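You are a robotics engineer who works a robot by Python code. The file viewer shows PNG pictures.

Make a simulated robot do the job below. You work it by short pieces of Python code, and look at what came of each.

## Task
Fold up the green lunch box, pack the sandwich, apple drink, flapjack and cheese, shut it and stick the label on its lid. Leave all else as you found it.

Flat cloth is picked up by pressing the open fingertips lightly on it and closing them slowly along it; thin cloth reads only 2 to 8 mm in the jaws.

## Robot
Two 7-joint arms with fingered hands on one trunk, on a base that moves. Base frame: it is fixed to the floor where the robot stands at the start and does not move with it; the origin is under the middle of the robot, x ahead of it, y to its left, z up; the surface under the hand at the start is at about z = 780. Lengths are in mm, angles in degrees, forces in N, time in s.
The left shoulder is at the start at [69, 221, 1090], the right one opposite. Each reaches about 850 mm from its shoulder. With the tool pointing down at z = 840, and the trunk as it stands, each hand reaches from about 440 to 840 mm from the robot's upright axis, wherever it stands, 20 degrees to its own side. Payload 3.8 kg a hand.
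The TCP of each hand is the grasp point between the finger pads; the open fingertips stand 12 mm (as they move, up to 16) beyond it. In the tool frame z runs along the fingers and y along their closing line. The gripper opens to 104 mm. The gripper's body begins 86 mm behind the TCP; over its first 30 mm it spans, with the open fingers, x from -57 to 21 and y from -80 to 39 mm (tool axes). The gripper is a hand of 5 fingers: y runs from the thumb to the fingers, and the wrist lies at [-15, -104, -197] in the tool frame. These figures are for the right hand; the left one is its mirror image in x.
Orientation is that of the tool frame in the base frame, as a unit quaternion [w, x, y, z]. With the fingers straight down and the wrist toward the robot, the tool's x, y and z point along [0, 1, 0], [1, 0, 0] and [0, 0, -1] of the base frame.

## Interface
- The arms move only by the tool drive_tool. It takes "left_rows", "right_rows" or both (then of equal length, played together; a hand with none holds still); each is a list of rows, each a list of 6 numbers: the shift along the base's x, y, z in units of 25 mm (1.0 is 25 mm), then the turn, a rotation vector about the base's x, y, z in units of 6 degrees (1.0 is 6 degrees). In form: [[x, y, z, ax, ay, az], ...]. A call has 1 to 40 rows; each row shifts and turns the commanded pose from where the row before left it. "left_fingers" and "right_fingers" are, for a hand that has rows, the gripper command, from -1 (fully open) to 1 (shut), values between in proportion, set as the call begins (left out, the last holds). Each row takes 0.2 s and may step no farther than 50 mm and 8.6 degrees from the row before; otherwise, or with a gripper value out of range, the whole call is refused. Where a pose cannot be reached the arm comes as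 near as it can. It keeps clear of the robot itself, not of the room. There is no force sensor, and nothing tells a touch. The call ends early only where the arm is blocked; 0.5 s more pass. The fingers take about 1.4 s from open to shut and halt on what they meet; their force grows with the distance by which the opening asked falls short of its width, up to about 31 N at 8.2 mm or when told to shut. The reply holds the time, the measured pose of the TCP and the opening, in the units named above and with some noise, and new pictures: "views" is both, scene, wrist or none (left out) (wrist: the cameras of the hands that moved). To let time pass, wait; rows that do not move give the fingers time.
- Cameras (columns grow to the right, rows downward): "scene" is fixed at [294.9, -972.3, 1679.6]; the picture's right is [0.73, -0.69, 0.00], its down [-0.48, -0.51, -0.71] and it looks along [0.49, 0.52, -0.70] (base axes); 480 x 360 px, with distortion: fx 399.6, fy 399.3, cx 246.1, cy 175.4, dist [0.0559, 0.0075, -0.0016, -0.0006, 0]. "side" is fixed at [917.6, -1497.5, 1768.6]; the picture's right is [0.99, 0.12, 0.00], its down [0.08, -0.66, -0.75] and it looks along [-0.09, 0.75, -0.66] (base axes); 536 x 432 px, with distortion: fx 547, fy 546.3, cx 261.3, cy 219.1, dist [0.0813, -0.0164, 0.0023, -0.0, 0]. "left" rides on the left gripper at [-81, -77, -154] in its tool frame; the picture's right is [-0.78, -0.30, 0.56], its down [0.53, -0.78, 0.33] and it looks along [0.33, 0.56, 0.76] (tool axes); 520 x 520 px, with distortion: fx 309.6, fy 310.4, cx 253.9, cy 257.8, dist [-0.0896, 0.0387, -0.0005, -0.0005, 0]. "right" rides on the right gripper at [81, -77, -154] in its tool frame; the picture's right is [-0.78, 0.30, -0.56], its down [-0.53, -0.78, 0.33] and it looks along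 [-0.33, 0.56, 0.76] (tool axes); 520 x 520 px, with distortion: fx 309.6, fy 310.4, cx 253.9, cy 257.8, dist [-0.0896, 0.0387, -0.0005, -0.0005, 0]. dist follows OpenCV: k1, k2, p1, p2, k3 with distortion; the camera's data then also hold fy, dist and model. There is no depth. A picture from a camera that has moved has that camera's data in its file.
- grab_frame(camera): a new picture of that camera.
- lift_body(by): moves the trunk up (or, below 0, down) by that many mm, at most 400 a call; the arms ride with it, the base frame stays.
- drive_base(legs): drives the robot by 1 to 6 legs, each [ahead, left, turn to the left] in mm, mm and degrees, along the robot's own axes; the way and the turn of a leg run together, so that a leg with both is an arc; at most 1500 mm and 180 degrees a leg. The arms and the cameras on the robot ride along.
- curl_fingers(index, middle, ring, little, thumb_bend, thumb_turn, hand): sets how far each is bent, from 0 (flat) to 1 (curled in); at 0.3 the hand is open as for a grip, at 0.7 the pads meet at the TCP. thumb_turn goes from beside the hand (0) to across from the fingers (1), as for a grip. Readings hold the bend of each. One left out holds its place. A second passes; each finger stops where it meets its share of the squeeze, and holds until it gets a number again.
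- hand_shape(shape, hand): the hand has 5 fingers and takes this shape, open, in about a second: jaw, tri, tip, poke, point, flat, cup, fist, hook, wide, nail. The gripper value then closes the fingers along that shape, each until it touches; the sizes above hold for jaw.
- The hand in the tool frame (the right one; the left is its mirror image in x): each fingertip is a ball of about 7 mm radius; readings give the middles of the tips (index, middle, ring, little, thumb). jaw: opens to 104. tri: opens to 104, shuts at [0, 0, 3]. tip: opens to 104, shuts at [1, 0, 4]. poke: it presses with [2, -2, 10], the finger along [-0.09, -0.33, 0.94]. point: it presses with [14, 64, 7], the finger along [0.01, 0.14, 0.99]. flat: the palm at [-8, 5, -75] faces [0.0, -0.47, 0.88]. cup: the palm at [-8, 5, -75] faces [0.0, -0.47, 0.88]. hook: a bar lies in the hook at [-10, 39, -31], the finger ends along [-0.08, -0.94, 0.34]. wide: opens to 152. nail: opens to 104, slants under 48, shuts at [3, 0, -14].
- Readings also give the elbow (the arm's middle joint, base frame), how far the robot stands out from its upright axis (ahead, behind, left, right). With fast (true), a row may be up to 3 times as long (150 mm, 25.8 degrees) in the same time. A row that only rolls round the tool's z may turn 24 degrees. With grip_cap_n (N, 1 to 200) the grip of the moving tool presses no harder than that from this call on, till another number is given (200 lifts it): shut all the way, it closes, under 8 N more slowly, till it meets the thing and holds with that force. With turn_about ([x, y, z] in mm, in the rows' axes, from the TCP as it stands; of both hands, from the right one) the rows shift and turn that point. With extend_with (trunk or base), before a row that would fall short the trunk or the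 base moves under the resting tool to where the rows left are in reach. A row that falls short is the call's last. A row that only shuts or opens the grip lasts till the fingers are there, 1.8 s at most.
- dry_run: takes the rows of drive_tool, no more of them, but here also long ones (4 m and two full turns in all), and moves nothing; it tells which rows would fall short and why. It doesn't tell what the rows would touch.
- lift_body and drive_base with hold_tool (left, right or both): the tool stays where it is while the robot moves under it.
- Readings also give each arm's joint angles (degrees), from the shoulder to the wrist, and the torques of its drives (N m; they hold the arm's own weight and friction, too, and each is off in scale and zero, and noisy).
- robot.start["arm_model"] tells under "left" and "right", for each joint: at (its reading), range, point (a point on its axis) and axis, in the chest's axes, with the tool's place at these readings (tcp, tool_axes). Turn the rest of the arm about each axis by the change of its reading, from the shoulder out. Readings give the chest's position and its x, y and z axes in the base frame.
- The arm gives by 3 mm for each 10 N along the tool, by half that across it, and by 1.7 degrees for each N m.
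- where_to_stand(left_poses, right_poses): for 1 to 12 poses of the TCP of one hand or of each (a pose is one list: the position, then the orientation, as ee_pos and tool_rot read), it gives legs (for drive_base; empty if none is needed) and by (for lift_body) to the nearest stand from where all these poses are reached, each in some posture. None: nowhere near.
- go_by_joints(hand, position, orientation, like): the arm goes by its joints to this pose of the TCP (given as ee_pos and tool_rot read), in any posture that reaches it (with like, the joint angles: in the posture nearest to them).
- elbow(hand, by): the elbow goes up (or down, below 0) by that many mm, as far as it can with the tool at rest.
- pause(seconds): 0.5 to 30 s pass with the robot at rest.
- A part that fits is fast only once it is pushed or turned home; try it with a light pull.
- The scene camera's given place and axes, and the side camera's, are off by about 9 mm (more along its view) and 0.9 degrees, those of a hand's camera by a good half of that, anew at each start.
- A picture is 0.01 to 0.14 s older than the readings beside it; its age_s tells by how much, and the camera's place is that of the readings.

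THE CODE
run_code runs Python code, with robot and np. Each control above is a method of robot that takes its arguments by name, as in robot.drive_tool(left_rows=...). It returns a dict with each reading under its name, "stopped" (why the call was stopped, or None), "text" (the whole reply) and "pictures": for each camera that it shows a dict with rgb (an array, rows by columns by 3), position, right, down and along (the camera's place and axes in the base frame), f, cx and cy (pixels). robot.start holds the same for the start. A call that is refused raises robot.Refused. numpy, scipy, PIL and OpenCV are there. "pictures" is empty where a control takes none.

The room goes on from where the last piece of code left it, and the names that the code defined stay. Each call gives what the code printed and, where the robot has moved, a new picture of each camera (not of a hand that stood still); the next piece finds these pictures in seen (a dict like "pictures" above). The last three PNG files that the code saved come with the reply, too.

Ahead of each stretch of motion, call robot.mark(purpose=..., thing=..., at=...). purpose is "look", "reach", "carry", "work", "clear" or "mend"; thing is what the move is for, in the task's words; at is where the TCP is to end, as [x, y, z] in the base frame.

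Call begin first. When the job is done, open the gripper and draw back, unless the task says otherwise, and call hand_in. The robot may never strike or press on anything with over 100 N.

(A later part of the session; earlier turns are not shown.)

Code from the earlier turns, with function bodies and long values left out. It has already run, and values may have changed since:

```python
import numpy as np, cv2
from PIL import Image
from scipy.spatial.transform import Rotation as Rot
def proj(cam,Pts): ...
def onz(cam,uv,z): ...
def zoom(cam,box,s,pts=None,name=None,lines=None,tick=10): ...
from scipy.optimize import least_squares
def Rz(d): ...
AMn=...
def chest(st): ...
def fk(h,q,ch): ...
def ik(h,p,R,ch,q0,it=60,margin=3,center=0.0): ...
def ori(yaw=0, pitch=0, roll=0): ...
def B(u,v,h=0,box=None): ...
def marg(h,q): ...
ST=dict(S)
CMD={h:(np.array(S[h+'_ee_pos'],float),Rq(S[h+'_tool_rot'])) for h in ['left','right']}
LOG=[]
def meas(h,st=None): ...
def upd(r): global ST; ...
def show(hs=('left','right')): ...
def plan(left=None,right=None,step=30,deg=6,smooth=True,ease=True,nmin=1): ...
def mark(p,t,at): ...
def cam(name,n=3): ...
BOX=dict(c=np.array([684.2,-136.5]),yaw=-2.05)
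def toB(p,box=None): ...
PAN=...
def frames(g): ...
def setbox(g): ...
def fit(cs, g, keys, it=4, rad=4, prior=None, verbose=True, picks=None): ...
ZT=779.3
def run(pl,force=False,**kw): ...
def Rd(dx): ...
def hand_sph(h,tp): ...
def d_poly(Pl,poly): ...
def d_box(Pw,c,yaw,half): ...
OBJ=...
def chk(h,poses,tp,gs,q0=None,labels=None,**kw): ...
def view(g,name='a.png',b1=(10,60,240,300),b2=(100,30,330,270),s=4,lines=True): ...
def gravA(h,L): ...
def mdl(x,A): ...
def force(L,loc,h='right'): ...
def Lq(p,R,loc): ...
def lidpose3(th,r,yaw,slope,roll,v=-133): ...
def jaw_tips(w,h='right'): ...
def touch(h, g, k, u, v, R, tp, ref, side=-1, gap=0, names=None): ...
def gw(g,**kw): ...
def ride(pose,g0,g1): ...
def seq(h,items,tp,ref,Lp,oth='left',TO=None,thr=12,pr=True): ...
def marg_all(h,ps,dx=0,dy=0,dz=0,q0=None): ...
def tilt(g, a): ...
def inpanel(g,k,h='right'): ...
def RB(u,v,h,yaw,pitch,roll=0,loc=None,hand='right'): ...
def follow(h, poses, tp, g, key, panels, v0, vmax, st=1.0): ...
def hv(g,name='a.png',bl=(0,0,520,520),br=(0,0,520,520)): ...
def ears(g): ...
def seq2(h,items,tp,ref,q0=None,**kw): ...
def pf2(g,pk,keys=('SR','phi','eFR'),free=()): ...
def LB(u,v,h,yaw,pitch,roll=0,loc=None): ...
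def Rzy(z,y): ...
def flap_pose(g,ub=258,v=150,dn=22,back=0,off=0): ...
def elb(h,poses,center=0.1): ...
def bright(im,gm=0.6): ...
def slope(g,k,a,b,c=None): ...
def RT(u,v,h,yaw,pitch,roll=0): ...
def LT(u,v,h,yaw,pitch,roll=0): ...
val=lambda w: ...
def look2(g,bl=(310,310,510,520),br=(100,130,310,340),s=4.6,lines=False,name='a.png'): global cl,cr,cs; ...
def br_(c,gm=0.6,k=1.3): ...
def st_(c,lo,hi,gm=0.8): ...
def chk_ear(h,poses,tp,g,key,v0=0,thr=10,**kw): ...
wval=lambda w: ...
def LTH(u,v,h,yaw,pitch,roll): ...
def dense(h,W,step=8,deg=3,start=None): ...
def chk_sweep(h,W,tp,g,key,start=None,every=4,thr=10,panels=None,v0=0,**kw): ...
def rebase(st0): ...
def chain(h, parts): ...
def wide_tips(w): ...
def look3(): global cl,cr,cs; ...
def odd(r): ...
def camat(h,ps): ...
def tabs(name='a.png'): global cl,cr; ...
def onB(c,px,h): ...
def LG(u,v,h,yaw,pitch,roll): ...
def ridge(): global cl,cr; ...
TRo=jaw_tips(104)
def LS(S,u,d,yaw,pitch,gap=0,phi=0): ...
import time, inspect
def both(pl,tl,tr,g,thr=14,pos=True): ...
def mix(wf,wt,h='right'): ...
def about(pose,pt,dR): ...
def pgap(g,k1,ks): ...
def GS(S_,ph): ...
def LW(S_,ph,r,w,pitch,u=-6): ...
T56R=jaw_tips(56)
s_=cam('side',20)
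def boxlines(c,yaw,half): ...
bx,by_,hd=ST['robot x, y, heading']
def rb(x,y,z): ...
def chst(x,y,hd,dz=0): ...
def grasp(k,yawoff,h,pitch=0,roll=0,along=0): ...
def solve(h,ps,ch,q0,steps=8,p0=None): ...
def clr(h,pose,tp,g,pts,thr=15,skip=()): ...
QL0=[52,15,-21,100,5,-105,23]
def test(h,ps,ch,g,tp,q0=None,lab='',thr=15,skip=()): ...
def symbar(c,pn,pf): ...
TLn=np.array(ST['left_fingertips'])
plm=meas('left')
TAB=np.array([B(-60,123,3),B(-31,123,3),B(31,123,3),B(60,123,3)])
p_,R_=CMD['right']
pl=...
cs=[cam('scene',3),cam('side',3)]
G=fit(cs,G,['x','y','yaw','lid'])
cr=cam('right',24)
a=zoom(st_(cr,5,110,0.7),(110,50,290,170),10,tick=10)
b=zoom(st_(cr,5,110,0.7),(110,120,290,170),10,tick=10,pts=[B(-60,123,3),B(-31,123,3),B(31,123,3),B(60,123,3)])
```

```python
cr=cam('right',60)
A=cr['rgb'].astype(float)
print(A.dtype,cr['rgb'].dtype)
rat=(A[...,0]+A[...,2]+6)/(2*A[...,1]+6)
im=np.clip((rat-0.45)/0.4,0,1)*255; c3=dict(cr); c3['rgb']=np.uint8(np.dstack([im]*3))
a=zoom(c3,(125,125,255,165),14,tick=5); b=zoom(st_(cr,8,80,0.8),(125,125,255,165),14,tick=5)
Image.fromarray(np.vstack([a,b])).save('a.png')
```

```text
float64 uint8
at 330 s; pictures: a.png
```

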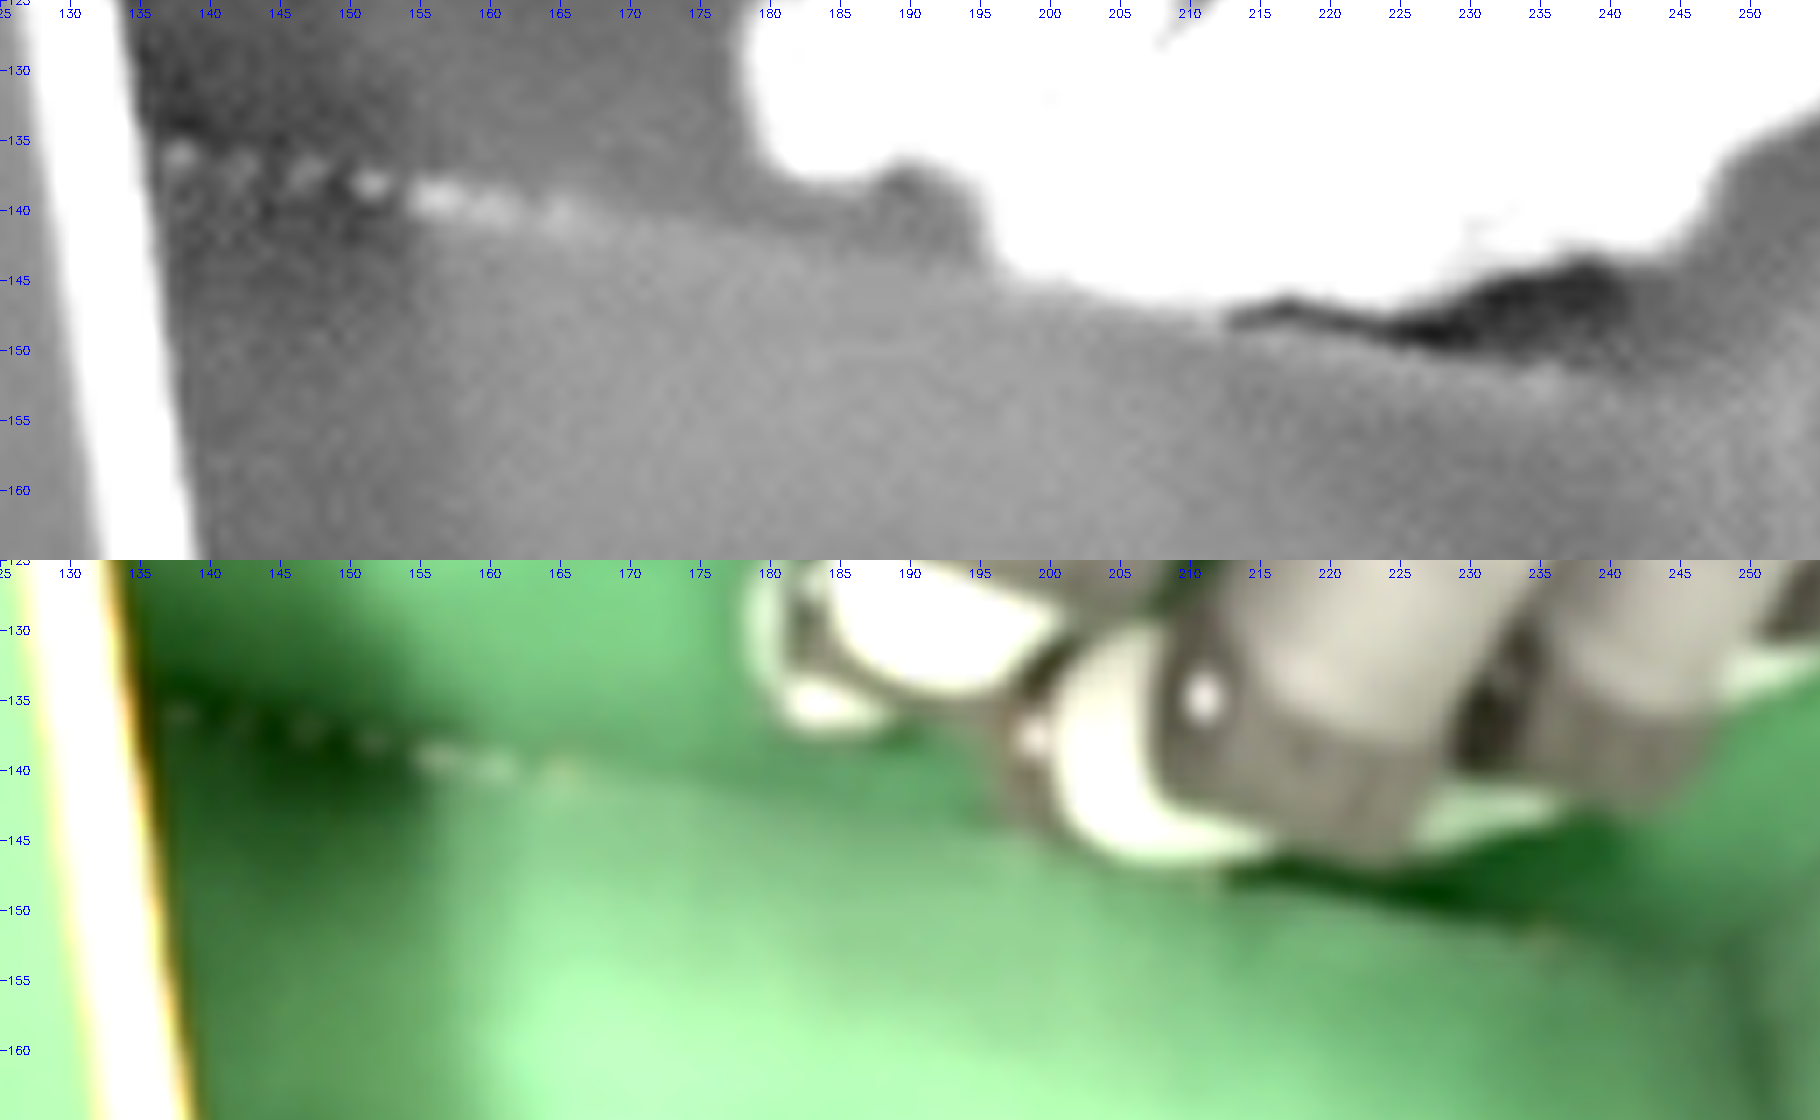

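```python
print('leg of table',np.round(onz(cs[0],(88,258),0)))
mark('carry','green lunch box',np.array([712,0,815]))
p_,R_=CMD['left']
r=run(plan(left=[(p_+[0,0,6],R_)],step=2,ease=False),left_fingers=1,grip_cap_n=200)
m0={h:meas(h) for h in ('left','right')}
r=upd(robot.drive_base(legs=[[184,212,-8]]))
print(r['text'].split('\n')[0],ST['robot x, y, heading'],r['stopped'])
def ride(m0):
    # shift the commanded poses by what the hands have moved with the base
    for h in m0:
        p1,R1=meas(h); dR=R1@m0[h][1].T; CMD[h]=(p1+dR@(CMD[h][0]-m0[h][0]),dR@CMD[h][1])
ride(m0); show()
cs=[cam('scene',3),cam('side',3)]
pl_,Rl_=meas('left'); dR=Rl_@m0['left'][1].T; c_=pl_+dR@(np.array([525,-255,780.8])-m0['left'][0])
G=gw(G,x=float(c_[0]),y=float(c_[1]),yaw=4.1+float(np.degrees(Rot.from_matrix(dR).as_rotvec()[2]))); print(G['x'],G['y'],G['yaw'])
G=fit(cs,G,['x','y','yaw','lid']); setbox(G); by=BOX['yaw']
VB=dict(b1=(40,20,270,260),b2=(140,10,370,250),s=4); view(G,'a.png',**VB)
```

```text
leg of table [[488. 329.   0.]]
clock: 333.3 [181.6, -44.2, -7.6] None
left tcp [720.5   2.3 816.3] err [-1.  -1.7  0.8] rot err [ 0.1 -0.  -0. ] w 7.4 wide bend [0.67, 0.7, 0.7, 0.71, 0.68, 1.0] 
   q [59.2, 38.0, -42.4, 90.8, 86.2, -83.4, -53.1] tq [14.77, 2.57, 6.52, 3.92, 0.55, 0.63, 0.05] elb [492.2, 299.4, 940.3]
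right tcp [ 683.5 -208.3  900.2] err [0.2 1.5 0.8] rot err [ 0.  -0.3 -0.4] w 55.6 jaw bend [0.49, 0.48, 0.49, 0.48, 0.49, 1.0] 
   q [60.2, 39.0, -37.6, 108.7, 70.4, -82.3, -9.5] tq [13.92, 1.83, 7.3, 3.14, 0.02, 0.94, 0.02] elb [388.7, -470.6, 952.6]
722.2640731014275 -129.11052582793272 -3.8114158816440833
527 edge pts, med 0.27 {'x': 737.7, 'y': -129.0, 'yaw': 2.8, 'lid': 8.6}
at 333 s; pictures: scene, right, left, side, a.png
```

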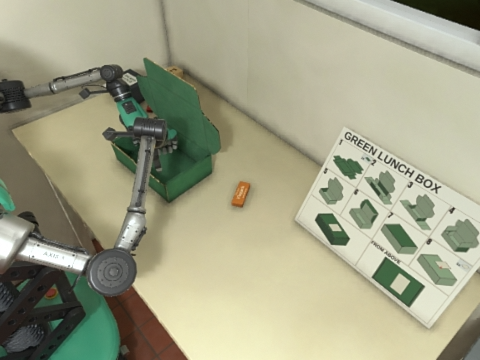

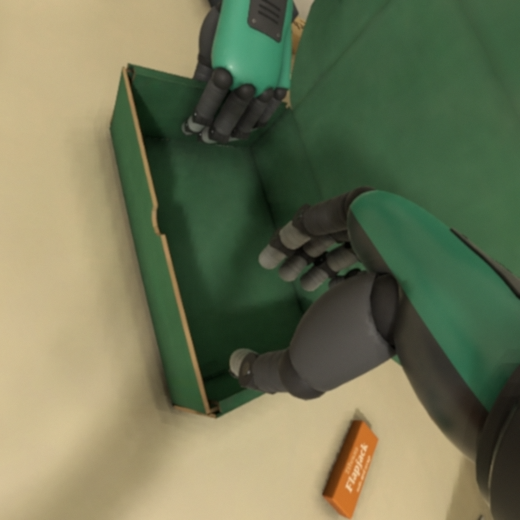

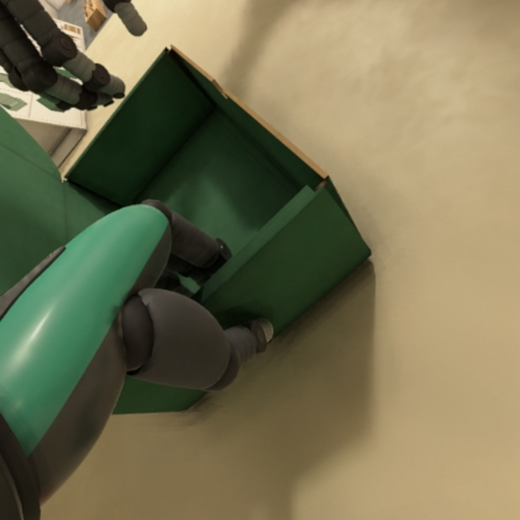

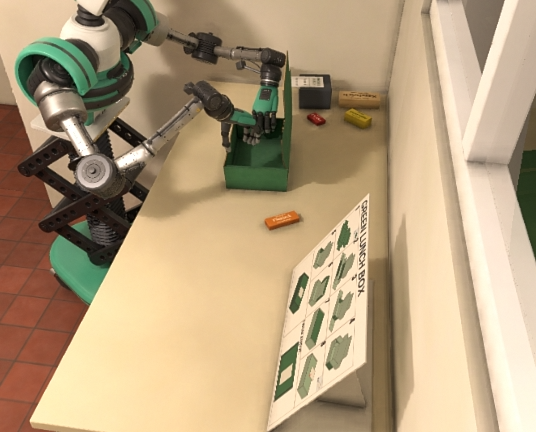

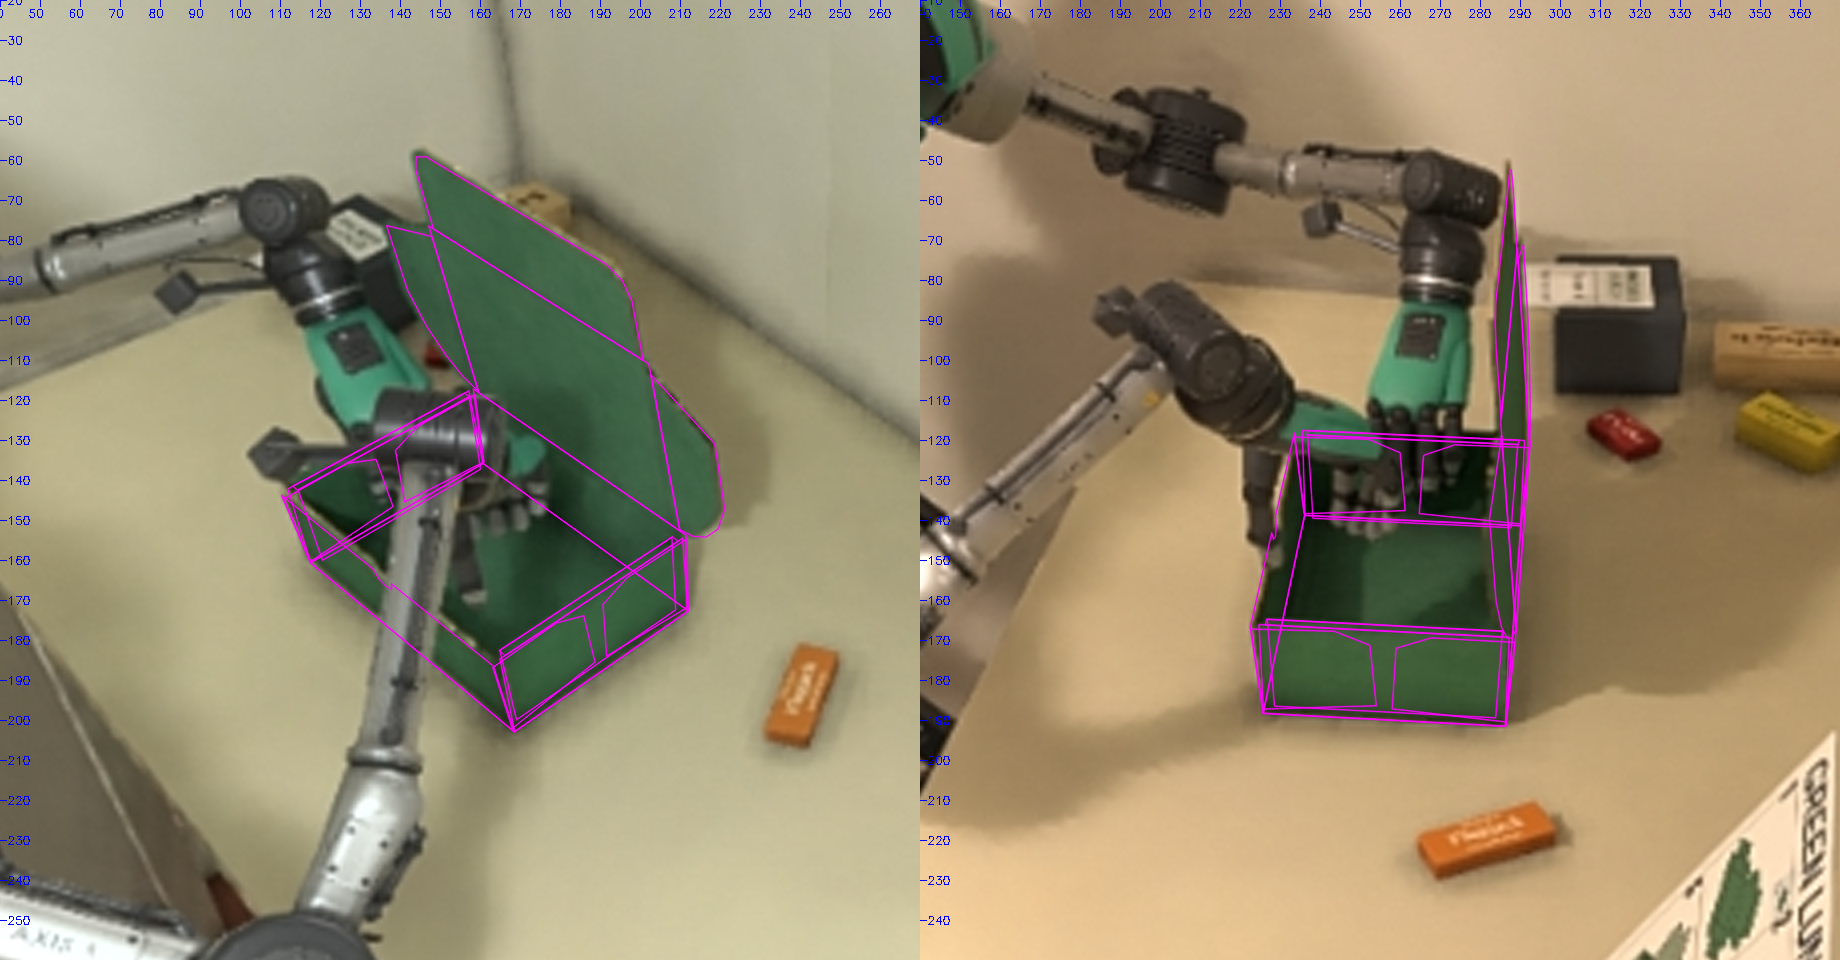

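```python
s_=cam('side',8); ch=chest(ST); hd=float(np.degrees(np.arctan2(ch[1][1,0],ch[1][0,0]))); axis=ch[0]-Rz(hd)@[31,0,0]
print('axis',np.round(axis),hd,ST['robot x, y, heading'])
def rb(x,y,z): return np.r_[axis[:2],0]+Rz(hd)@[x,y,z]
LN=[[rb(153,116,z),rb(153,-116,z),rb(-153,-116,z)] for z in (440,680)]+[[rb(85,130,830),rb(85,-130,830),rb(-85,-130,830)]]+[[[444+0.0367*(y+138),y,z] for y in (-500,300)] for z in (779,749)]
a=zoom(st_(s_,0,220,0.7),(0,60,200,320),4.4,tick=20); b=zoom(st_(s_,0,220,0.7),(0,60,200,320),4.4,tick=20,lines=LN)
Image.fromarray(np.hstack([a,b])).save('a.png')
t_=cam('scene',8); b=zoom(st_(t_,0,220,0.7),(0,170,200,360),5,tick=20,lines=LN); Image.fromarray(b).save('b.png')
```

```text
axis [ 180.  -45. 1100.] -7.821388264293033 [181.6, -44.2, -7.6]
at 333 s; pictures: a.png, b.png
```

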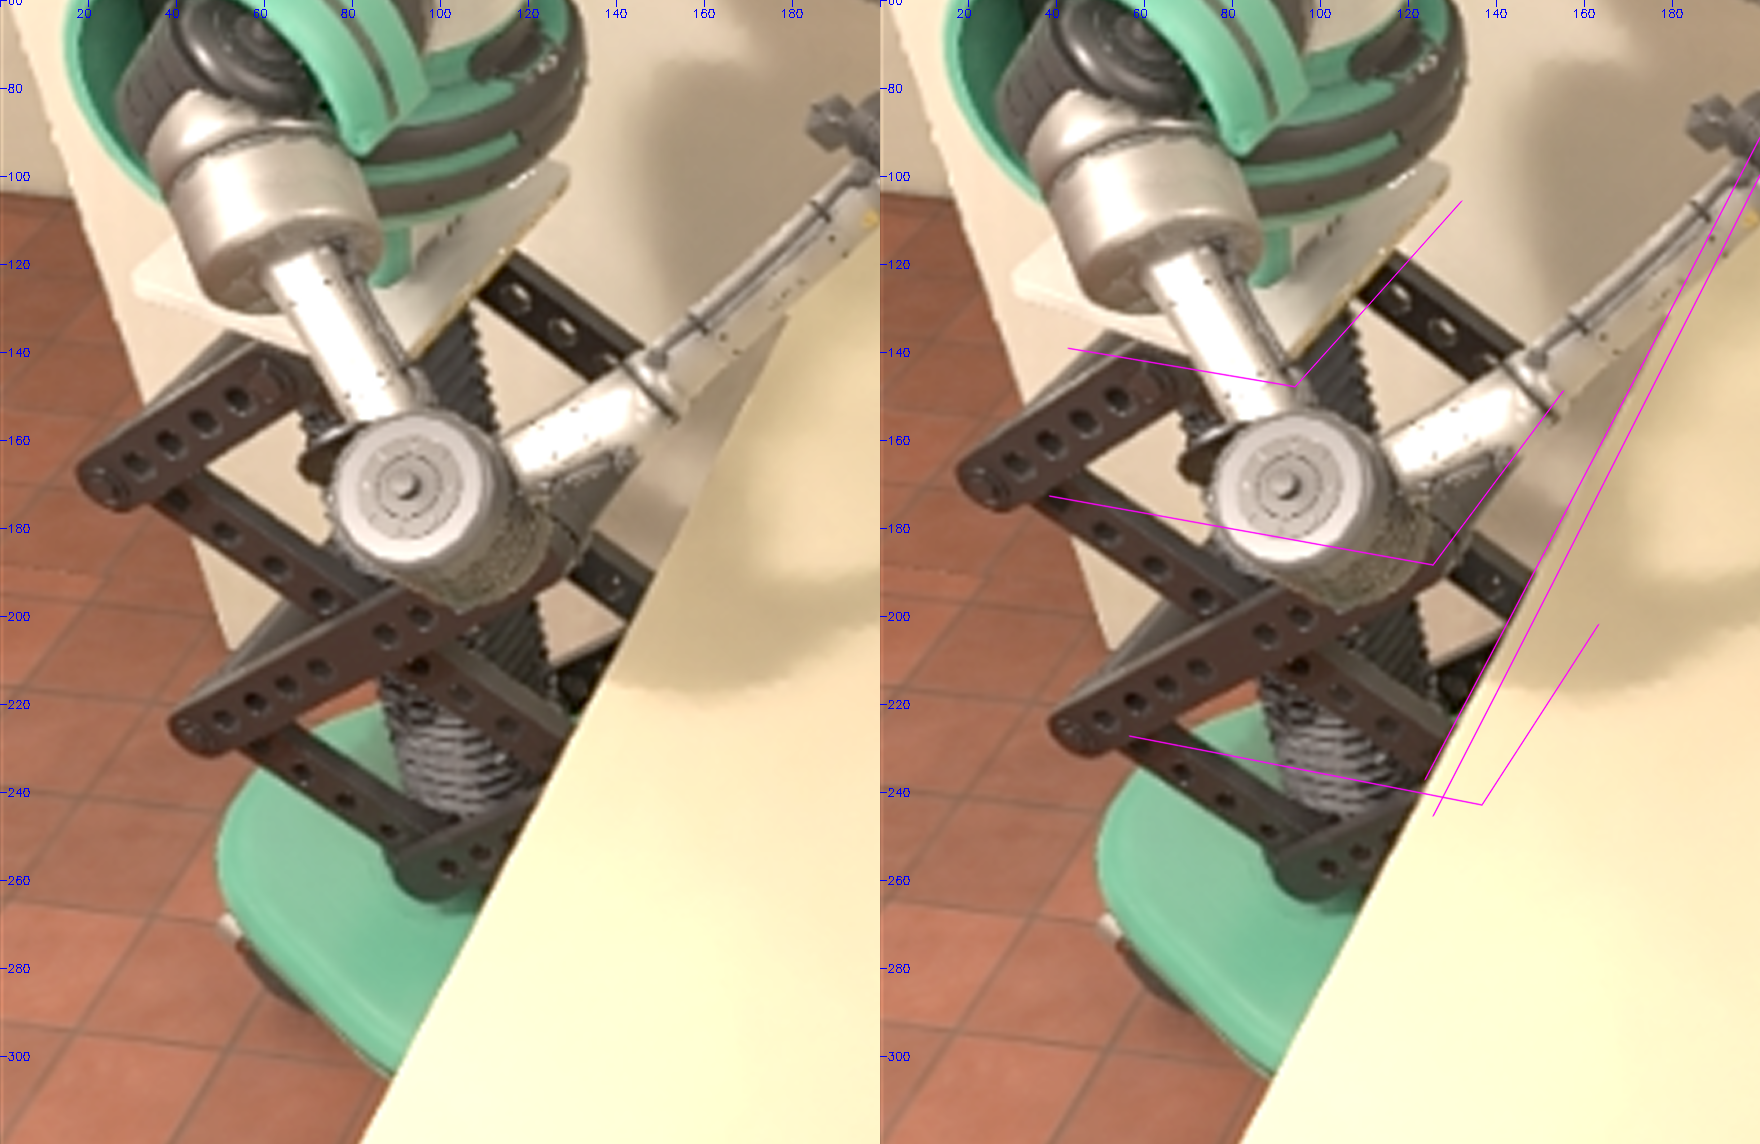

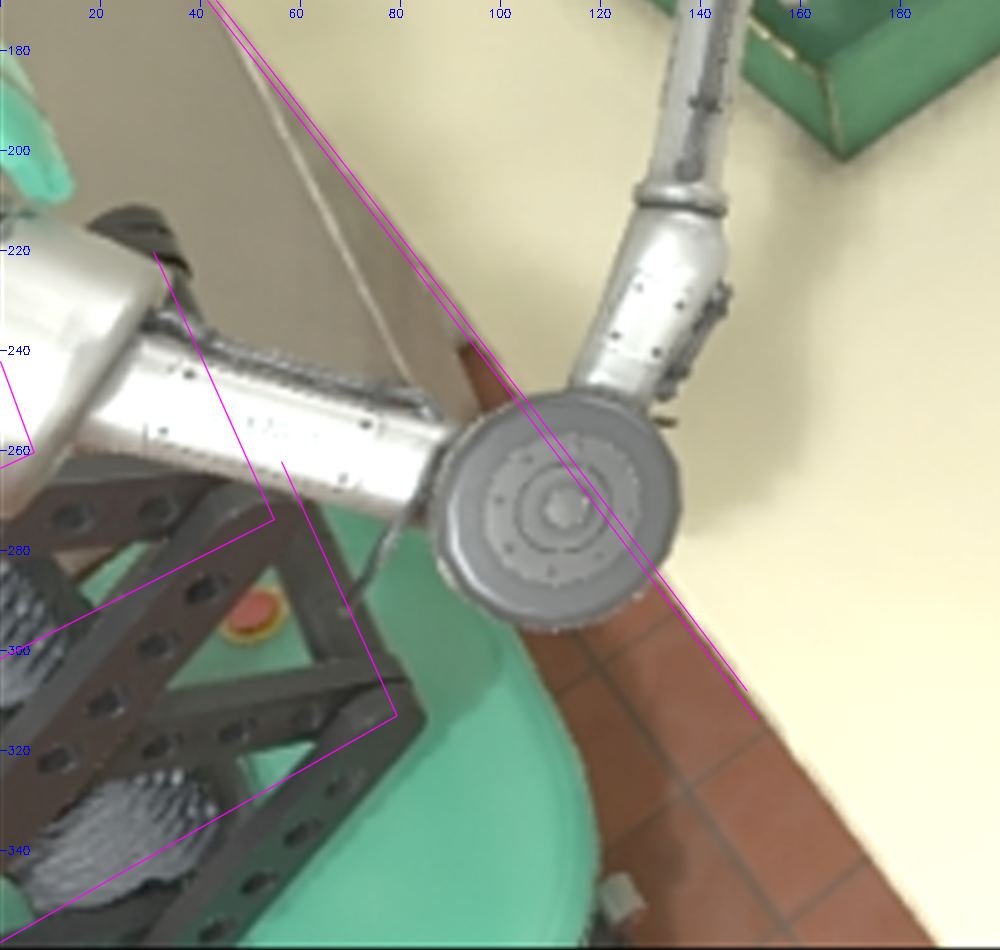

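```python
from scipy.optimize import differential_evolution
g0_=gw(G,x=0,y=0,z=1.5,yaw=0); Fm0=frames(g0_)
WALLS=['F','K','lid','IL','IR','tL','tR','dL','dR']
DIM={'sandwich':(71,27,17.5),'drink':(42.5,20,15.5),'flapjack':(46,15.5,9),'cheese':(29.5,17,6.5)}
HS={}
def hs(h,w):
    if (h,w) not in HS: HS[h,w]=hand_sph(h,wide_tips(w) if h=='left' else wide_tips(w)*[-1,1,1])
    return HS[h,w]
def rect_pts(u,v,yw,hf):
    t=np.linspace(-1,1,7); P=np.array([(a,s) for a in t for s in (-1,1)]+[(s,a) for a in t[::2] for s in (-1,1)])*hf[:2]
    return np.c_[P@Rz(yw)[:2,:2].T+[u,v],np.full(len(P),8.)]
SPEC={'sandwich':('left',90,-15,-15,23,66),'drink':('left',0,0,0,21,97),'flapjack':('right',0,0,0,18,104),'cheese':('left',0,0,0,17.5,71)}
def layout(x,verbose=False):
    placed=[]; worst=[]
    for i,k in enumerate(('sandwich','drink','flapjack','cheese')):
        u,v,yw=x[3*i:3*i+3]; hf=np.array(DIM[k]); h,yo,ro,al,hh,w=SPEC[k]
        P=rect_pts(u,v,yw,hf); c=[(min(86-P[:,0].max(),P[:,0].min()+86-4,123-5-np.abs(P[:,1]).max()),'wall')]
        for k2,o in placed: c.append((min(d_box(P,*o).min(),d_box(rect_pts(o[0][0],o[0][1],o[1],np.array(o[2])),(u,v,8),yw,hf).min()),k2))
        P_,rr,nm=hs(h,w); W=np.array([u,v,hh])+Rz(yw)@[al,0,0]+P_@ori(yw+yo,0,ro).T
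        for k2 in WALLS:
            d=d_poly((W-Fm0[k2][1])@Fm0[k2][0],PAN[k2][3])-rr-1.3; c.append((d.min(),k2+'/'+nm[d.argmin()]))
        for k2,o in placed:
            d=d_box(W,*o)-rr; c.append((d.min(),k2+'/'+nm[d.argmin()]))
        placed.append((k,((u,v,2.7+hf[2]),yw,tuple(hf)))); worst+=[a for a,b in c]
        if verbose: print(k,np.round([u,v,yw]),[(b,round(float(a))) for a,b in sorted(c)[:4]])
    w_=np.array(worst); return 2.0*np.log(np.exp(-w_/2.0).sum())
t0_=time.time()
bnds=[(-8,10),(-60,60),(-4,4),(-35,35),(-70,75),(-100,20),(-35,35),(-75,40),(-20,100),(-62,55),(-75,80),(-100,20)]
res=differential_evolution(layout,bnds,maxiter=60,popsize=6,seed=1,tol=1e-3,polish=False,x0=[5,-24,0,15,64,0,0,-70,0,-56,58,-90])
print(time.time()-t0_); layout(res.x,True); print()
layout([5,-25,0,-12,26,0,0,-70,0,20,68,0],True); print(); layout([5,-24,0,15,64,0,0,-70,0,-56,58,-90],True)
```

```text
98.84491562843323
sandwich [  2. -23.  -1.] [('F/lit0', 7), ('wall', 12), ('lid/cam', 28), ('dR/cam', 30)]
drink [-18.  70. -16.] [('F/th6', 6), ('tL/lit0', 7), ('IL/lit0', 7), ('wall', 17)]
flapjack [  0. -67.  -2.] [('IR/lit2', 1), ('tR/lit2', 1), ('sandwich', 1), ('sandwich/idx6', 2)]
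cheese [ 21.  58. -55.] [('drink', -6), ('drink/th8', -2), ('K/lit6', 0), ('sandwich/idx5', 3)]

sandwich [  5 -25   0] [('F/palm', 8), ('wall', 10), ('lid/cam', 24), ('dR/cam', 26)]
drink [-12  26   0] [('sandwich', 4), ('sandwich/idx6', 9), ('F/th6', 10), ('wall', 28)]
flapjack [  0 -70   0] [('tR/lit2', -2), ('IR/lit2', -2), ('sandwich', 2), ('sandwich/idx6', 3)]
cheese [20 68  0] [('IL/lit2', 0), ('tL/lit2', 0), ('K/mid5', 3), ('drink', 5)]

sandwich [  5 -24   0] [('F/palm', 9), ('wall', 10), ('lid/cam', 24), ('dR/cam', 26)]
drink [15 64  0] [('K/mid6', 2), ('tL/lit2', 5), ('IL/lit2', 5), ('lid/mid3', 14)]
flapjack [  0 -70   0] [('tR/lit2', -2), ('IR/lit2', -2), ('sandwich', 4), ('sandwich/idx6', 4)]
cheese [-56  58 -90] [('sandwich/mid6', -8), ('IL/th5', 4), ('tL/th3', 7), ('wall', 9)]
at 333 s; pictures: none, as the robot has not moved
```

```python
GR_={'sandwich':dict(h='left',yo=90,ro=-15,pi=0,al=-15,side=0,hh=21,w=66,wo=84),
     'drink':dict(h='left',yo=0,ro=0,pi=0,al=0,side=0,hh=19,w=97,wo=112),
     'flapjack':dict(h='right',yo=0,ro=-10,pi=0,al=0,side=5,hh=16,w=104,wo=120),
     'cheese':dict(h='left',yo=0,ro=10,pi=0,al=0,side=-5,hh=16,w=71,wo=86)}
LAY={'sandwich':(5,-21,0),'drink':(-10,32,0),'flapjack':(0,-75,0),'cheese':(15,75,0)}
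def gpose(k,c,yw,z0,up=0):
    s=GR_[k]; return (np.array([c[0],c[1],z0+s['hh']+up])+Rz(yw)@[s['al'],s['side'],0],ori(yw+s['yo'],s['pi'],s['ro']))
def pickp(k,up=0): return gpose(k,OBJ[k][0],OBJ[k][1],ZT,up)
def placep(k,up=0): u,v,yw=LAY[k]; return gpose(k,B(u,v,0),yw+BOX['yaw'],ZT+2.7,up)
def wt(w,h): return wide_tips(w)*([1,1,1] if h=='left' else [-1,1,1])
keepO=dict(OBJ)
for st in ((228,-50,-25),(236,-50,-20)):
    ch=chst(*st); OBJ.update(keepO); print('stand',st,'shoulders',np.round(fk('left',QL0,ch)[2][1]),np.round(fk('right',QL0,ch)[2][1]))
    for k in GR_:
        s=GR_[k]; h=s['h']
        for up in (0,70): test(h,pickp(k,up),ch,G,wt(s['wo'],h),lab=k+' pick %d'%up,skip=(k,))
        for up in (0,90): test(h,placep(k,up),ch,G,wt(s['w'],h),lab=k+' place %d'%up,skip=(k,'table'),thr=12)
        u,v,yw=LAY[k]; OBJ[k]=(tuple(B(u,v,2.7+DIM[k][2])),yw+BOX['yaw'],DIM[k])
OBJ.update(keepO)
```

```text
stand (228, -50, -25) shoulders [ 385.  121. 1091.] [ 198. -280. 1091.]
sandwich pick 0 ok m28(j6) [64, 19, 26, 49, -46, -87, 90] d589 elb [640, 123, 945] table/ring8:3 disp/palm:11
sandwich pick 70 ok m23(j6) [70, 17, 30, 53, -53, -91, 82] d581 elb [651, 108, 968] 
sandwich place 0 SHORT 24 12 m1(j2) [24, -22, -19, 100, -63, -114, 113] d446 elb [412, -22, 836] base/ring8:2 F/palm:10
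sandwich place 90 SHORT 39 20 m1(j2) [26, -22, -22, 109, -70, -114, 102] d408 elb [418, -27, 840] 
drink pick 0 ok m45(j4) [60, 46, -14, 47, 62, -67, -37] d592 elb [630, 232, 974] table/mid8:10
drink pick 70 ok m41(j6) [66, 50, -18, 51, 64, -74, -32] d585 elb [636, 242, 1000] 
drink place 0 ok m6(j6) [32, 33, -36, 128, 6, -108, 67] d328 elb [548, 203, 861] base/mid8:7 sandwich/idx6:11
drink place 90 ok m7(j6) [77, 52, -66, 131, 43, -108, 92] d315 elb [646, 233, 1019] 
flapjack pick 0 ok m37(j2) [70, 14, -47, 61, 56, -63, -32] d565 elb [407, -435, 956] table/idx8:9
flapjack pick 70 ok m39(j2) [76, 16, -48, 64, 59, -69, -28] d557 elb [415, -447, 986] 
flapjack place 0 ok m30(j6) [64, 10, -67, 96, 22, -84, 38] d459 elb [402, -404, 921] base/idx8:5 IR/lit8:6 sandwich/idx5:4
flapjack place 90 ok m26(j6) [82, 13, -71, 99, 38, -89, 45] d449 elb [433, -430, 1000] lid/mid5:12
cheese pick 0 ok m42(j4) [5, 67, 7, 101, 69, -56, -19] d440 elb [515, 360, 980] table/idx8:2 wallL/elbow:-5
cheese pick 70 ok m40(j4) [5, 74, 13, 104, 76, -61, -16] d430 elb [523, 368, 1015] wallL/elbow:-14
cheese place 0 ok m3(j6) [34, 35, -35, 124, 5, -112, 59] d345 elb [557, 209, 870] base/idx8:1 K/mid5:8 IL/lit8:6 drink/th6:5
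cheese place 90 ok m6(j6) [86, 55, -75, 127, 47, -108, 87] d331 elb [648, 244, 1049] lid/mid4:5
stand (236, -50, -20) shoulders [ 378.  134. 1091.] [ 226. -282. 1091.]
sandwich pick 0 ok m27(j6) [66, 16, 19, 45, -43, -87, 93] d596 elb [637, 136, 954] table/ring8:3 disp/palm:11
sandwich pick 70 ok m22(j6) [72, 14, 22, 50, -50, -92, 86] d588 elb [647, 124, 975] 
sandwich place 0 SHORT 26 13 m1(j2) [24, -22, -25, 97, -60, -114, 115] d455 elb [415, -8, 837] base/ring8:2 F/palm:10
sandwich place 90 SHORT 41 22 m1(j2) [25, -22, -28, 108, -67, -114, 105] d415 elb [419, -11, 840] 
drink pick 0 ok m42(j4) [66, 40, -19, 44, 60, -67, -38] d597 elb [630, 231, 978] table/mid8:10
drink pick 70 ok m41(j6) [71, 43, -22, 49, 62, -73, -33] d590 elb [636, 242, 1003] 
drink place 0 ok m6(j6) [36, 28, -41, 125, 4, -108, 65] d342 elb [543, 200, 858] base/mid8:7 sandwich/idx6:11
drink place 90 ok m7(j6) [80, 44, -69, 127, 43, -108, 91] d329 elb [644, 233, 1017] 
flapjack pick 0 ok m46(j2) [64, 24, -43, 71, 55, -65, -28] d538 elb [410, -453, 941] table/idx8:9
flapjack pick 70 ok m43(j6) [71, 25, -45, 74, 58, -71, -24] d530 elb [420, -466, 972] 
flapjack place 0 ok m27(j6) [60, 17, -63, 103, 20, -87, 40] d432 elb [416, -415, 911] base/idx8:5 IR/lit8:6 sandwich/idx5:4
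flapjack place 90 ok m23(j6) [80, 20, -69, 106, 38, -92, 47] d421 elb [452, -443, 995] lid/mid5:12
cheese pick 0 ok m44(j4) [22, 64, -8, 100, 66, -59, -18] d445 elb [516, 360, 965] table/idx8:2 wallL/elbow:-6
cheese pick 70 ok m41(j4) [29, 70, -9, 103, 72, -64, -15] d435 elb [527, 370, 1000] wallL/elbow:-16
cheese place 0 ok m3(j6) [38, 29, -40, 121, 2, -112, 57] d358 elb [549, 203, 863] base/idx8:1 K/mid5:8 IL/lit8:6 drink/th6:5
cheese place 90 ok m7(j6) [90, 48, -79, 124, 47, -108, 87] d345 elb [647, 245, 1053] lid/mid4:5
at 333 s; pictures: none, as the robot has not moved
```

```python
def nullv(h,q,ch):
    pp,RR,pts,axs=fk(h,q,ch); J=np.vstack([np.cross(axs,pp-pts).T/200,axs.T]); n=np.linalg.svd(J)[2][-1]
    # sign: raises the elbow
    dz=sum(np.cross(axs[i],pts[3]-pts[i])*n[i] for i in range(3)); return n*(1 if dz[2]>0 else -1),pts,dz*(1 if dz[2]>0 else -1)
DATA=[]
for h in ('left','right'):
    last=None
    for L in LOG:
        if h+'_joint angles' not in L or 'chest position' not in L: continue
        q=np.array(L[h+'_joint angles'],float)
        if last is not None and np.abs(q-last).max()<6: continue
        last=q; DATA.append((h,q,chest(L)))
print(len(DATA))
def swiv(pts):
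    a=pts[5]-pts[1]; a/=np.linalg.norm(a); e=pts[3]-pts[1]; e-=a*(e@a); d=np.array([0,0,-1.]); d-=a*(d@a); d/=np.linalg.norm(d)
    return np.degrees(np.arctan2(e@np.cross(a,d),e@d))
for h,q,ch in DATA[::2]:
    pp,RR,pts,axs=fk(h,q,ch); q2=q.copy()
    for _ in range(4): q2,_,_,pts2=ik(h,pp,RR,ch,q2,margin=1,center=0.1)
    sg_=1 if h=='left' else -1
    print(h[0],np.round(q).astype(int).tolist(),'d%.0f'%np.linalg.norm(pts[5]-pts[1]),'swivel %.0f'%(sg_*swiv(pts)),'mine %.0f'%(sg_*swiv(pts2)))
```

```text
92
l [52, 4, -21, 113, 5, -115, 23] d392 swivel 16 mine 60
l [62, 15, -47, 93, 41, -89, 13] d470 swivel 42 mine 61
l [36, 37, -49, 144, 30, -88, 30] d251 swivel 44 mine 59
l [36, 39, -47, 138, 36, -92, 29] d278 swivel 47 mine 62
l [0, 32, -43, 133, -37, -40, 51] d301 swivel 20 mine 21
l [13, 49, 6, 122, 66, -79, -16] d352 swivel 49 mine 64
l [52, 24, -33, 89, 72, -89, -54] d485 swivel 38 mine 55
l [40, 20, -48, 129, 8, -106, 51] d322 swivel 34 mine 52
l [53, 14, 6, 78, 61, -87, 42] d521 swivel 6 mine 26
l [40, 24, -23, 108, 59, -89, -6] d415 swivel 31 mine 51
l [31, 28, -12, 128, 31, -94, 39] d326 swivel 30 mine 53
l [40, 32, -17, 118, 58, -92, 0] d373 swivel 35 mine 57
l [47, 43, -27, 117, 66, -83, 6] d376 swivel 49 mine 62
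l [2, 38, 13, 94, 137, -77, -91] d467 swivel 48 mine 29
l [-2, 32, 14, 98, 136, -72, -93] d451 swivel 44 mine 25
l [39, 41, -21, 96, 114, -76, -68] d461 swivel 47 mine 43
l [58, 40, -42, 96, 88, -83, -50] d458 swivel 55 mine 63
r [8, 33, -14, 132, -2, -63, 38] d308 swivel 35 mine 35
r [34, 27, -18, 111, 20, -91, 27] d400 swivel 32 mine 48
r [22, 29, -21, 120, 4, -69, 34] d365 swivel 34 mine 36
r [27, 46, -4, 114, 65, -64, -13] d390 swivel 46 mine 51
r [49, 21, -30, 75, 60, -56, -34] d528 swivel 36 mine 40
r [13, 40, -25, 124, 45, -54, -10] d343 swivel 44 mine 46
r [57, 26, -18, 47, 92, -70, -94] d593 swivel 33 mine 31
r [42, 36, -12, 86, 102, -85, -94] d493 swivel 38 mine 43
r [51, 46, -30, 110, 68, -80, -86] d406 swivel 53 mine 64
r [60, 31, -23, 61, 92, -88, -96] d565 swivel 38 mine 46
r [51, 39, -21, 78, 94, -83, -91] d520 swivel 44 mine 50
r [19, 70, -8, 134, 96, -80, -41] d298 swivel 71 mine 79
r [-4, 52, 32, 95, 125, -89, -77] d463 swivel 54 mine 51
r [-2, 7, -4, 71, 139, -92, -130] d539 swivel 14 mine 2
r [-14, 7, -5, 86, 138, -82, -132] d493 swivel 13 mine 0
r [-19, 47, 1, 132, 108, -40, -74] d307 swivel 58 mine 46
r [-39, 62, 34, 133, 108, -64, -70] d304 swivel 78 mine 64
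r [-62, 133, 48, 72, 161, -44, -80] d538 swivel 121 mine 117
r [-27, 0, 22, 101, 147, -70, -132] d439 swivel 39 mine 23
r [-7, 30, 15, 100, 140, -70, -98] d444 swivel 45 mine 22
r [39, 40, -24, 95, 117, -74, -70] d463 swivel 48 mine 41
r [41, 44, -25, 96, 113, -76, -68] d460 swivel 52 mine 48
r [54, 45, -38, 100, 94, -82, -55] d446 swivel 57 mine 64
r [60, 40, -38, 92, 98, -90, -60] d474 swivel 53 mine 63
r [58, 38, -43, 94, 87, -84, -53] d466 swivel 55 mine 64
r [60, 11, -53, 82, 77, -65, -43] d507 swivel 43 mine 49
r [56, 13, -46, 86, 85, -64, -48] d493 swivel 39 mine 43
r [54, 30, -44, 92, 87, -72, -51] d475 swivel 49 mine 53
r [58, 12, -69, 119, 7, -92, 57] d366 swivel 47 mine 55
at 333 s; pictures: none, as the robot has not moved
```

```python
def manifold(h,p,R,ch,q,n=28,stepdeg=4):
    # postures that reach the same pose, walked both ways from q
    out=[]; m=AMn[h]['rng']
    for sgn in (1,-1):
        qq=np.array(q,float); prev=None; seq=[]
        for i in range(n):
            pp,RR,pts,axs=fk(h,qq,ch); J=np.vstack([np.cross(axs,pp-pts).T/200,axs.T]); nv=np.linalg.svd(J)[2][-1]
            if prev is None:
                q1=qq+nv*0.5; s0=swiv(pts); s1=swiv(fk(h,q1,ch)[2]); nv=nv*np.sign(s1-s0)*sgn*(1 if h=='left' else -1)
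            elif nv@prev<0: nv=-nv
            prev=nv; qq=qq+nv*stepdeg*1.5
            for _ in range(2):
                pp,RR,pts,axs=fk(h,qq,ch); J=np.vstack([np.cross(axs,pp-pts).T/200,axs.T]); e=np.r_[(p-pp)/200,Rot.from_matrix(R@RR.T).as_rotvec()]; qq=qq+np.degrees(np.linalg.pinv(J)@e)
            if (qq<m[:,0]).any() or (qq>m[:,1]).any(): break
            pts=fk(h,qq,ch)[2]; seq.append((qq.copy(),swiv(pts)*(1 if h=='left' else -1),pts))
        out.append(seq)
    pts=fk(h,q,ch)[2]
    return out[1][::-1]+[(np.array(q,float),swiv(pts)*(1 if h=='left' else -1),pts)]+out[0]
MF=[]
for h,q,ch in DATA:
    pp,RR,pts,axs=fk(h,q,ch); M=manifold(h,pp,RR,ch,q,n=20)
    MF.append((np.array([m[0] for m in M]),np.array([m[1] for m in M]),swiv(pts)*(1 if h=='left' else -1)))
RNG=AMn['left']['rng']; MID_=RNG.mean(1); HALF=(RNG[:,1]-RNG[:,0])/2
def cost_(x,Q,sw): 
    z=(Q-MID_)/HALF
    return (np.exp(x[:7])*((Q-x[7:14]*50)/100)**2).sum(1)+np.exp(x[14])*(z**10).sum(1)+np.exp(x[15])*((sw-x[16]*50)/100)**2
def pred(x,Q,sw):
    c=cost_(x,Q,sw); w=np.exp(-(c-c.min())/(0.002*np.exp(x[:7]).mean())); return (w*sw).sum()/w.sum()
best=None
for s0 in range(4):
    rs_=np.random.RandomState(s0); x0=np.r_[rs_.randn(7)*0.5,[0.6,0.6,-0.4,1.8,0.5,-1,0],-1,-1,0.8]
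    s=least_squares(lambda x:np.r_[[pred(x,Q,sw)-t for Q,sw,t in MF],0.3*(x-x0)],x0,loss='soft_l1',f_scale=3,max_nfev=80)
    e=s.fun[:len(MF)]; print(np.round(np.median(np.abs(e)),1),np.round(np.sqrt((e**2).mean()),1),np.round(np.abs(e).max()),np.round(np.exp(s.x[:7]),2),np.round(s.x[7:14]*50),np.round(np.exp(s.x[14:16]),2),round(s.x[16]*50))
    if best is None or s.cost<best.cost: best=s
XE=best.x; print(np.round(best.fun[:len(MF)]).astype(int).tolist())
```

```text
3.8 7.9 36.0 [1.  2.3 2.1 2.1 0.2 1.9 3. ] [ 215.   45.  125.   89.   70. -147.  -56.] [0.3 1.3] 262
3.7 8.4 34.0 [0.7 2.3 1.1 0.6 0.1 1.5 1.7] [ 143.   52.  128.   90.   75. -112.  -51.] [0.4 1. ] 183
2.5 7.4 36.0 [0.4 0.6 1.2 1.7 1.  0.9 1.1] [ 291.    4.   83.   86.   -4. -160. -131.] [0.1 0.6] 386
3.7 8.1 37.0 [0.8 1.5 1.4 0.4 0.2 1.3 1.9] [ 181.   42.  128.   90.   40. -135.  -60.] [0.3 1.1] 225
[14, 1, -2, -2, -3, -3, -6, -24, 1, -19, 8, 10, 8, 10, 0, 12, 25, 36, 13, 0, -3, -1, 12, 2, -2, 1, -1, -5, -1, 4, 1, -3, -5, 1, -1, 0, 0, 1, 0, 0, 0, 0, 0, -1, -2, -6, -2, 1, 5, 1, 2, -1, -1, 3, -2, 7, 7, 1, 2, 8, 6, 1, 5, 0, -2, -4, -14, 0, -3, -5, -13, -5, -5, 0, 0, -2, -2, -5, -5, 0, -3, -6, -5, 1, 1, 3, 4, -5, -4, -1, -3, -5]
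at 333 s; pictures: none, as the robot has not moved
```

```python
def rep(h,ps,ch,lab='',q0=None,pr=True):
    q,ep,er,pts=solve(h,ps,ch,QL0 if q0 is None else q0,steps=5)
    if ep>1.5 or er>1:
        if pr: print('  ',lab,'SHORT %.0f %.0f'%(ep,er))
        return None
    M=manifold(h,ps[0],ps[1],ch,q,n=20); Q=np.array([m[0] for m in M]); sw=np.array([m[1] for m in M]); s=pred(XE,Q,sw); i=np.abs(sw-s).argmin()
    el=np.array([m[2][3] for m in M]); cl_=np.minimum(d_box(el,*OBJ['table']),d_box(el,*OBJ['wallL']))-58
    mg=np.minimum(Q-RNG[:,0],RNG[:,1]-Q).min(1); ok=(mg>4)&(cl_>10)
    if pr: print('  ',lab,'d%.0f'%np.linalg.norm(pts[5]-pts[1]),'joints ok %.0f..%.0f'%(sw.min(),sw.max()),'clear %s'%(('%.0f..%.0f'%(sw[ok].min(),sw[ok].max())) if ok.any() else 'NONE'),'pred %.0f'%s,'elb',np.round(el[i]).astype(int).tolist(),'cl %.0f'%cl_[i],'m%d(j%d)'%marg(h,Q[i]))
    return M[i]
LAY={'sandwich':(24,20,-90),'drink':(-46,30,-90),'flapjack':(0,-76,0),'cheese':(24,20,-60)}
for st in ((228,-50,-25,0),(228,-90,-28,0),(232,-70,-26,50),(245,-40,-15,0)):
    ch=chst(*st); print('stand',st,'shoulders',np.round(fk('left',QL0,ch)[2][1]),np.round(fk('right',QL0,ch)[2][1]))
    for k in GR_:
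        h=GR_[k]['h']; rep(h,pickp(k),ch,k+' pick')
        for up in (0,90): rep(h,placep(k,up+(35 if k=='cheese' and up==0 else 0)),ch,k+' place %d'%up)
```

```text
stand (228, -50, -25, 0) shoulders [ 385.  121. 1091.] [ 198. -280. 1091.]
   sandwich pick d589 joints ok -90..75 clear -90..75 pred 38 elb [638, 201, 965] cl 128 m21(j6)
   sandwich place 0 d324 joints ok -24..87 clear -20..87 pred 25 elb [484, 199, 826] cl -11 m15(j4)
   sandwich place 90 d308 joints ok -20..91 clear 30..91 pred 21 elb [530, 155, 838] cl 1 m6(j6)
   drink pick d592 joints ok -55..102 clear -55..102 pred 40 elb [630, 230, 973] cl 120 m45(j4)
   drink place 0 d349 joints ok -11..97 clear 37..97 pred 55 elb [554, 288, 919] cl 65 m20(j4)
   drink place 90 d336 joints ok 16..95 clear 24..95 pred 59 elb [589, 285, 958] cl 66 m18(j4)
   flapjack pick d565 joints ok -29..118 clear -21..118 pred 40 elb [408, -426, 948] cl 113 m35(j2)
   flapjack place 0 d458 joints ok -10..125 clear -5..125 pred 44 elb [391, -383, 896] cl 67 m28(j6)
   flapjack place 90 d448 joints ok -1..134 clear 3..134 pred 46 elb [422, -385, 934] cl 97 m18(j6)
   cheese pick d440 joints ok -27..99 clear -27..61 pred 46 elb [506, 310, 902] cl 45 m42(j4)
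   cheese place 0 d341 joints ok -23..99 clear 34..99 pred 43 elb [555, 229, 878] cl 41 m19(j4)
   cheese place 90 d336 joints ok -20..100 clear 22..100 pred 44 elb [582, 217, 896] cl 59 m18(j4)
stand (228, -90, -28, 0) shoulders [ 394.   72. 1091.] [ 186. -318. 1091.]
   sandwich pick d586 joints ok -91..76 clear -91..76 pred 39 elb [636, 179, 964] cl 127 m23(j6)
   sandwich place 0 d297 joints ok -23..88 clear -18..88 pred 23 elb [453, 167, 820] cl -17 m9(j4)
   sandwich place 90 d279 joints ok -25..89 clear 33..89 pred 17 elb [507, 115, 824] cl -13 m5(j6)
   drink pick d594 joints ok -54..101 clear -54..101 pred 42 elb [631, 203, 978] cl 141 m43(j4)
   drink place 0 d327 joints ok 2..94 clear 35..94 pred 66 elb [536, 285, 948] cl 68 m16(j4)
   drink place 90 d314 joints ok 21..90 clear 25..90 pred 74 elb [568, 297, 1018] cl 55 m13(j4)
   flapjack pick d568 joints ok -16..123 clear -11..123 pred 42 elb [408, -450, 953] cl 117 m29(j2)
   flapjack place 0 d479 joints ok 0..132 clear 5..132 pred 48 elb [406, -408, 919] cl 85 m23(j2)
   flapjack place 90 d469 joints ok 9..141 clear 13..141 pred 52 elb [431, -411, 960] cl 123 m20(j6)
   cheese pick d444 joints ok -27..97 clear -27..96 pred 42 elb [497, 260, 890] cl 53 m39(j6)
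   cheese place 0 d314 joints ok -21..93 clear 36..93 pred 48 elb [542, 232, 895] cl 57 m13(j4)
   cheese place 90 d308 joints ok -15..92 clear 27..92 pred 49 elb [570, 221, 909] cl 72 m12(j4)
stand (232, -70, -26, 50) shoulders [ 392.   98. 1141.] [ 198. -299. 1141.]
   sandwich pick d596 joints ok -88..80 clear -88..80 pred 41 elb [636, 187, 1005] cl 162 m27(j6)
   sandwich place 0 d328 joints ok -22..87 clear -18..87 pred 25 elb [448, 197, 871] cl 34 m16(j4)
   sandwich place 90 d298 joints ok -24..88 clear -20..88 pred 23 elb [495, 175, 877] cl 40 m9(j4)
   drink pick d600 joints ok -56..104 clear -56..104 pred 42 elb [631, 213, 1015] cl 137 m40(j4)
   drink place 0 d352 joints ok -22..97 clear -14..97 pred 57 elb [532, 285, 963] cl 69 m21(j4)
   drink place 90 d326 joints ok 9..93 clear 13..93 pred 62 elb [562, 288, 996] cl 64 m15(j4)
   flapjack pick d571 joints ok -27..120 clear -18..120 pred 40 elb [405, -431, 981] cl 146 m32(j2)
   flapjack place 0 d476 joints ok -11..125 clear -6..125 pred 43 elb [386, -391, 935] cl 106 m28(j2)
   flapjack place 90 d456 joints ok -4..131 clear 5..131 pred 47 elb [415, -403, 973] cl 137 m24(j6)
   cheese pick d452 joints ok -27..105 clear -27..77 pred 46 elb [490, 277, 930] cl 78 m46(j4)
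   cheese place 0 d338 joints ok -21..96 clear -17..96 pred 44 elb [532, 240, 926] cl 89 m18(j4)
   cheese place 90 d325 joints ok -23..96 clear -19..96 pred 45 elb [555, 231, 936] cl 99 m15(j4)
stand (245, -40, -15, 0) shoulders [ 370.  155. 1091.] [ 255. -272. 1091.]
   sandwich pick d603 joints ok -85..80 clear -85..80 pred 40 elb [638, 210, 985] cl 140 m22(j6)
   sandwich place 0 d354 joints ok -23..92 clear -19..92 pred 27 elb [497, 212, 833] cl -5 m22(j4)
   sandwich place 90 d339 joints ok -16..99 clear 23..99 pred 25 elb [542, 181, 855] cl 17 m7(j6)
   drink pick d601 joints ok -58..105 clear -58..105 pred 37 elb [630, 236, 981] cl 114 m39(j4)
   drink place 0 d375 joints ok -23..106 clear 32..106 pred 49 elb [554, 283, 901] cl 64 m26(j4)
   drink place 90 d363 joints ok 9..108 clear 17..108 pred 53 elb [589, 273, 934] cl 79 m24(j4)
   flapjack pick d514 joints ok -37..110 clear -29..110 pred 40 elb [415, -440, 912] cl 76 m44(j6)
   flapjack place 0 d402 joints ok -18..112 clear -14..112 pred 39 elb [411, -393, 874] cl 40 m23(j6)
   flapjack place 90 d391 joints ok -10..122 clear -6..122 pred 40 elb [449, -387, 904] cl 67 m11(j6)
   cheese pick d449 joints ok -31..97 clear -31..50 pred 46 elb [513, 326, 900] cl 28 m42(j6)
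   cheese place 0 d371 joints ok -20..110 clear 29..110 pred 42 elb [560, 233, 881] cl 44 m25(j4)
   cheese place 90 d366 joints ok -17..113 clear 19..113 pred 43 elb [585, 223, 903] cl 66 m22(j6)
at 333 s; pictures: none, as the robot has not moved
```

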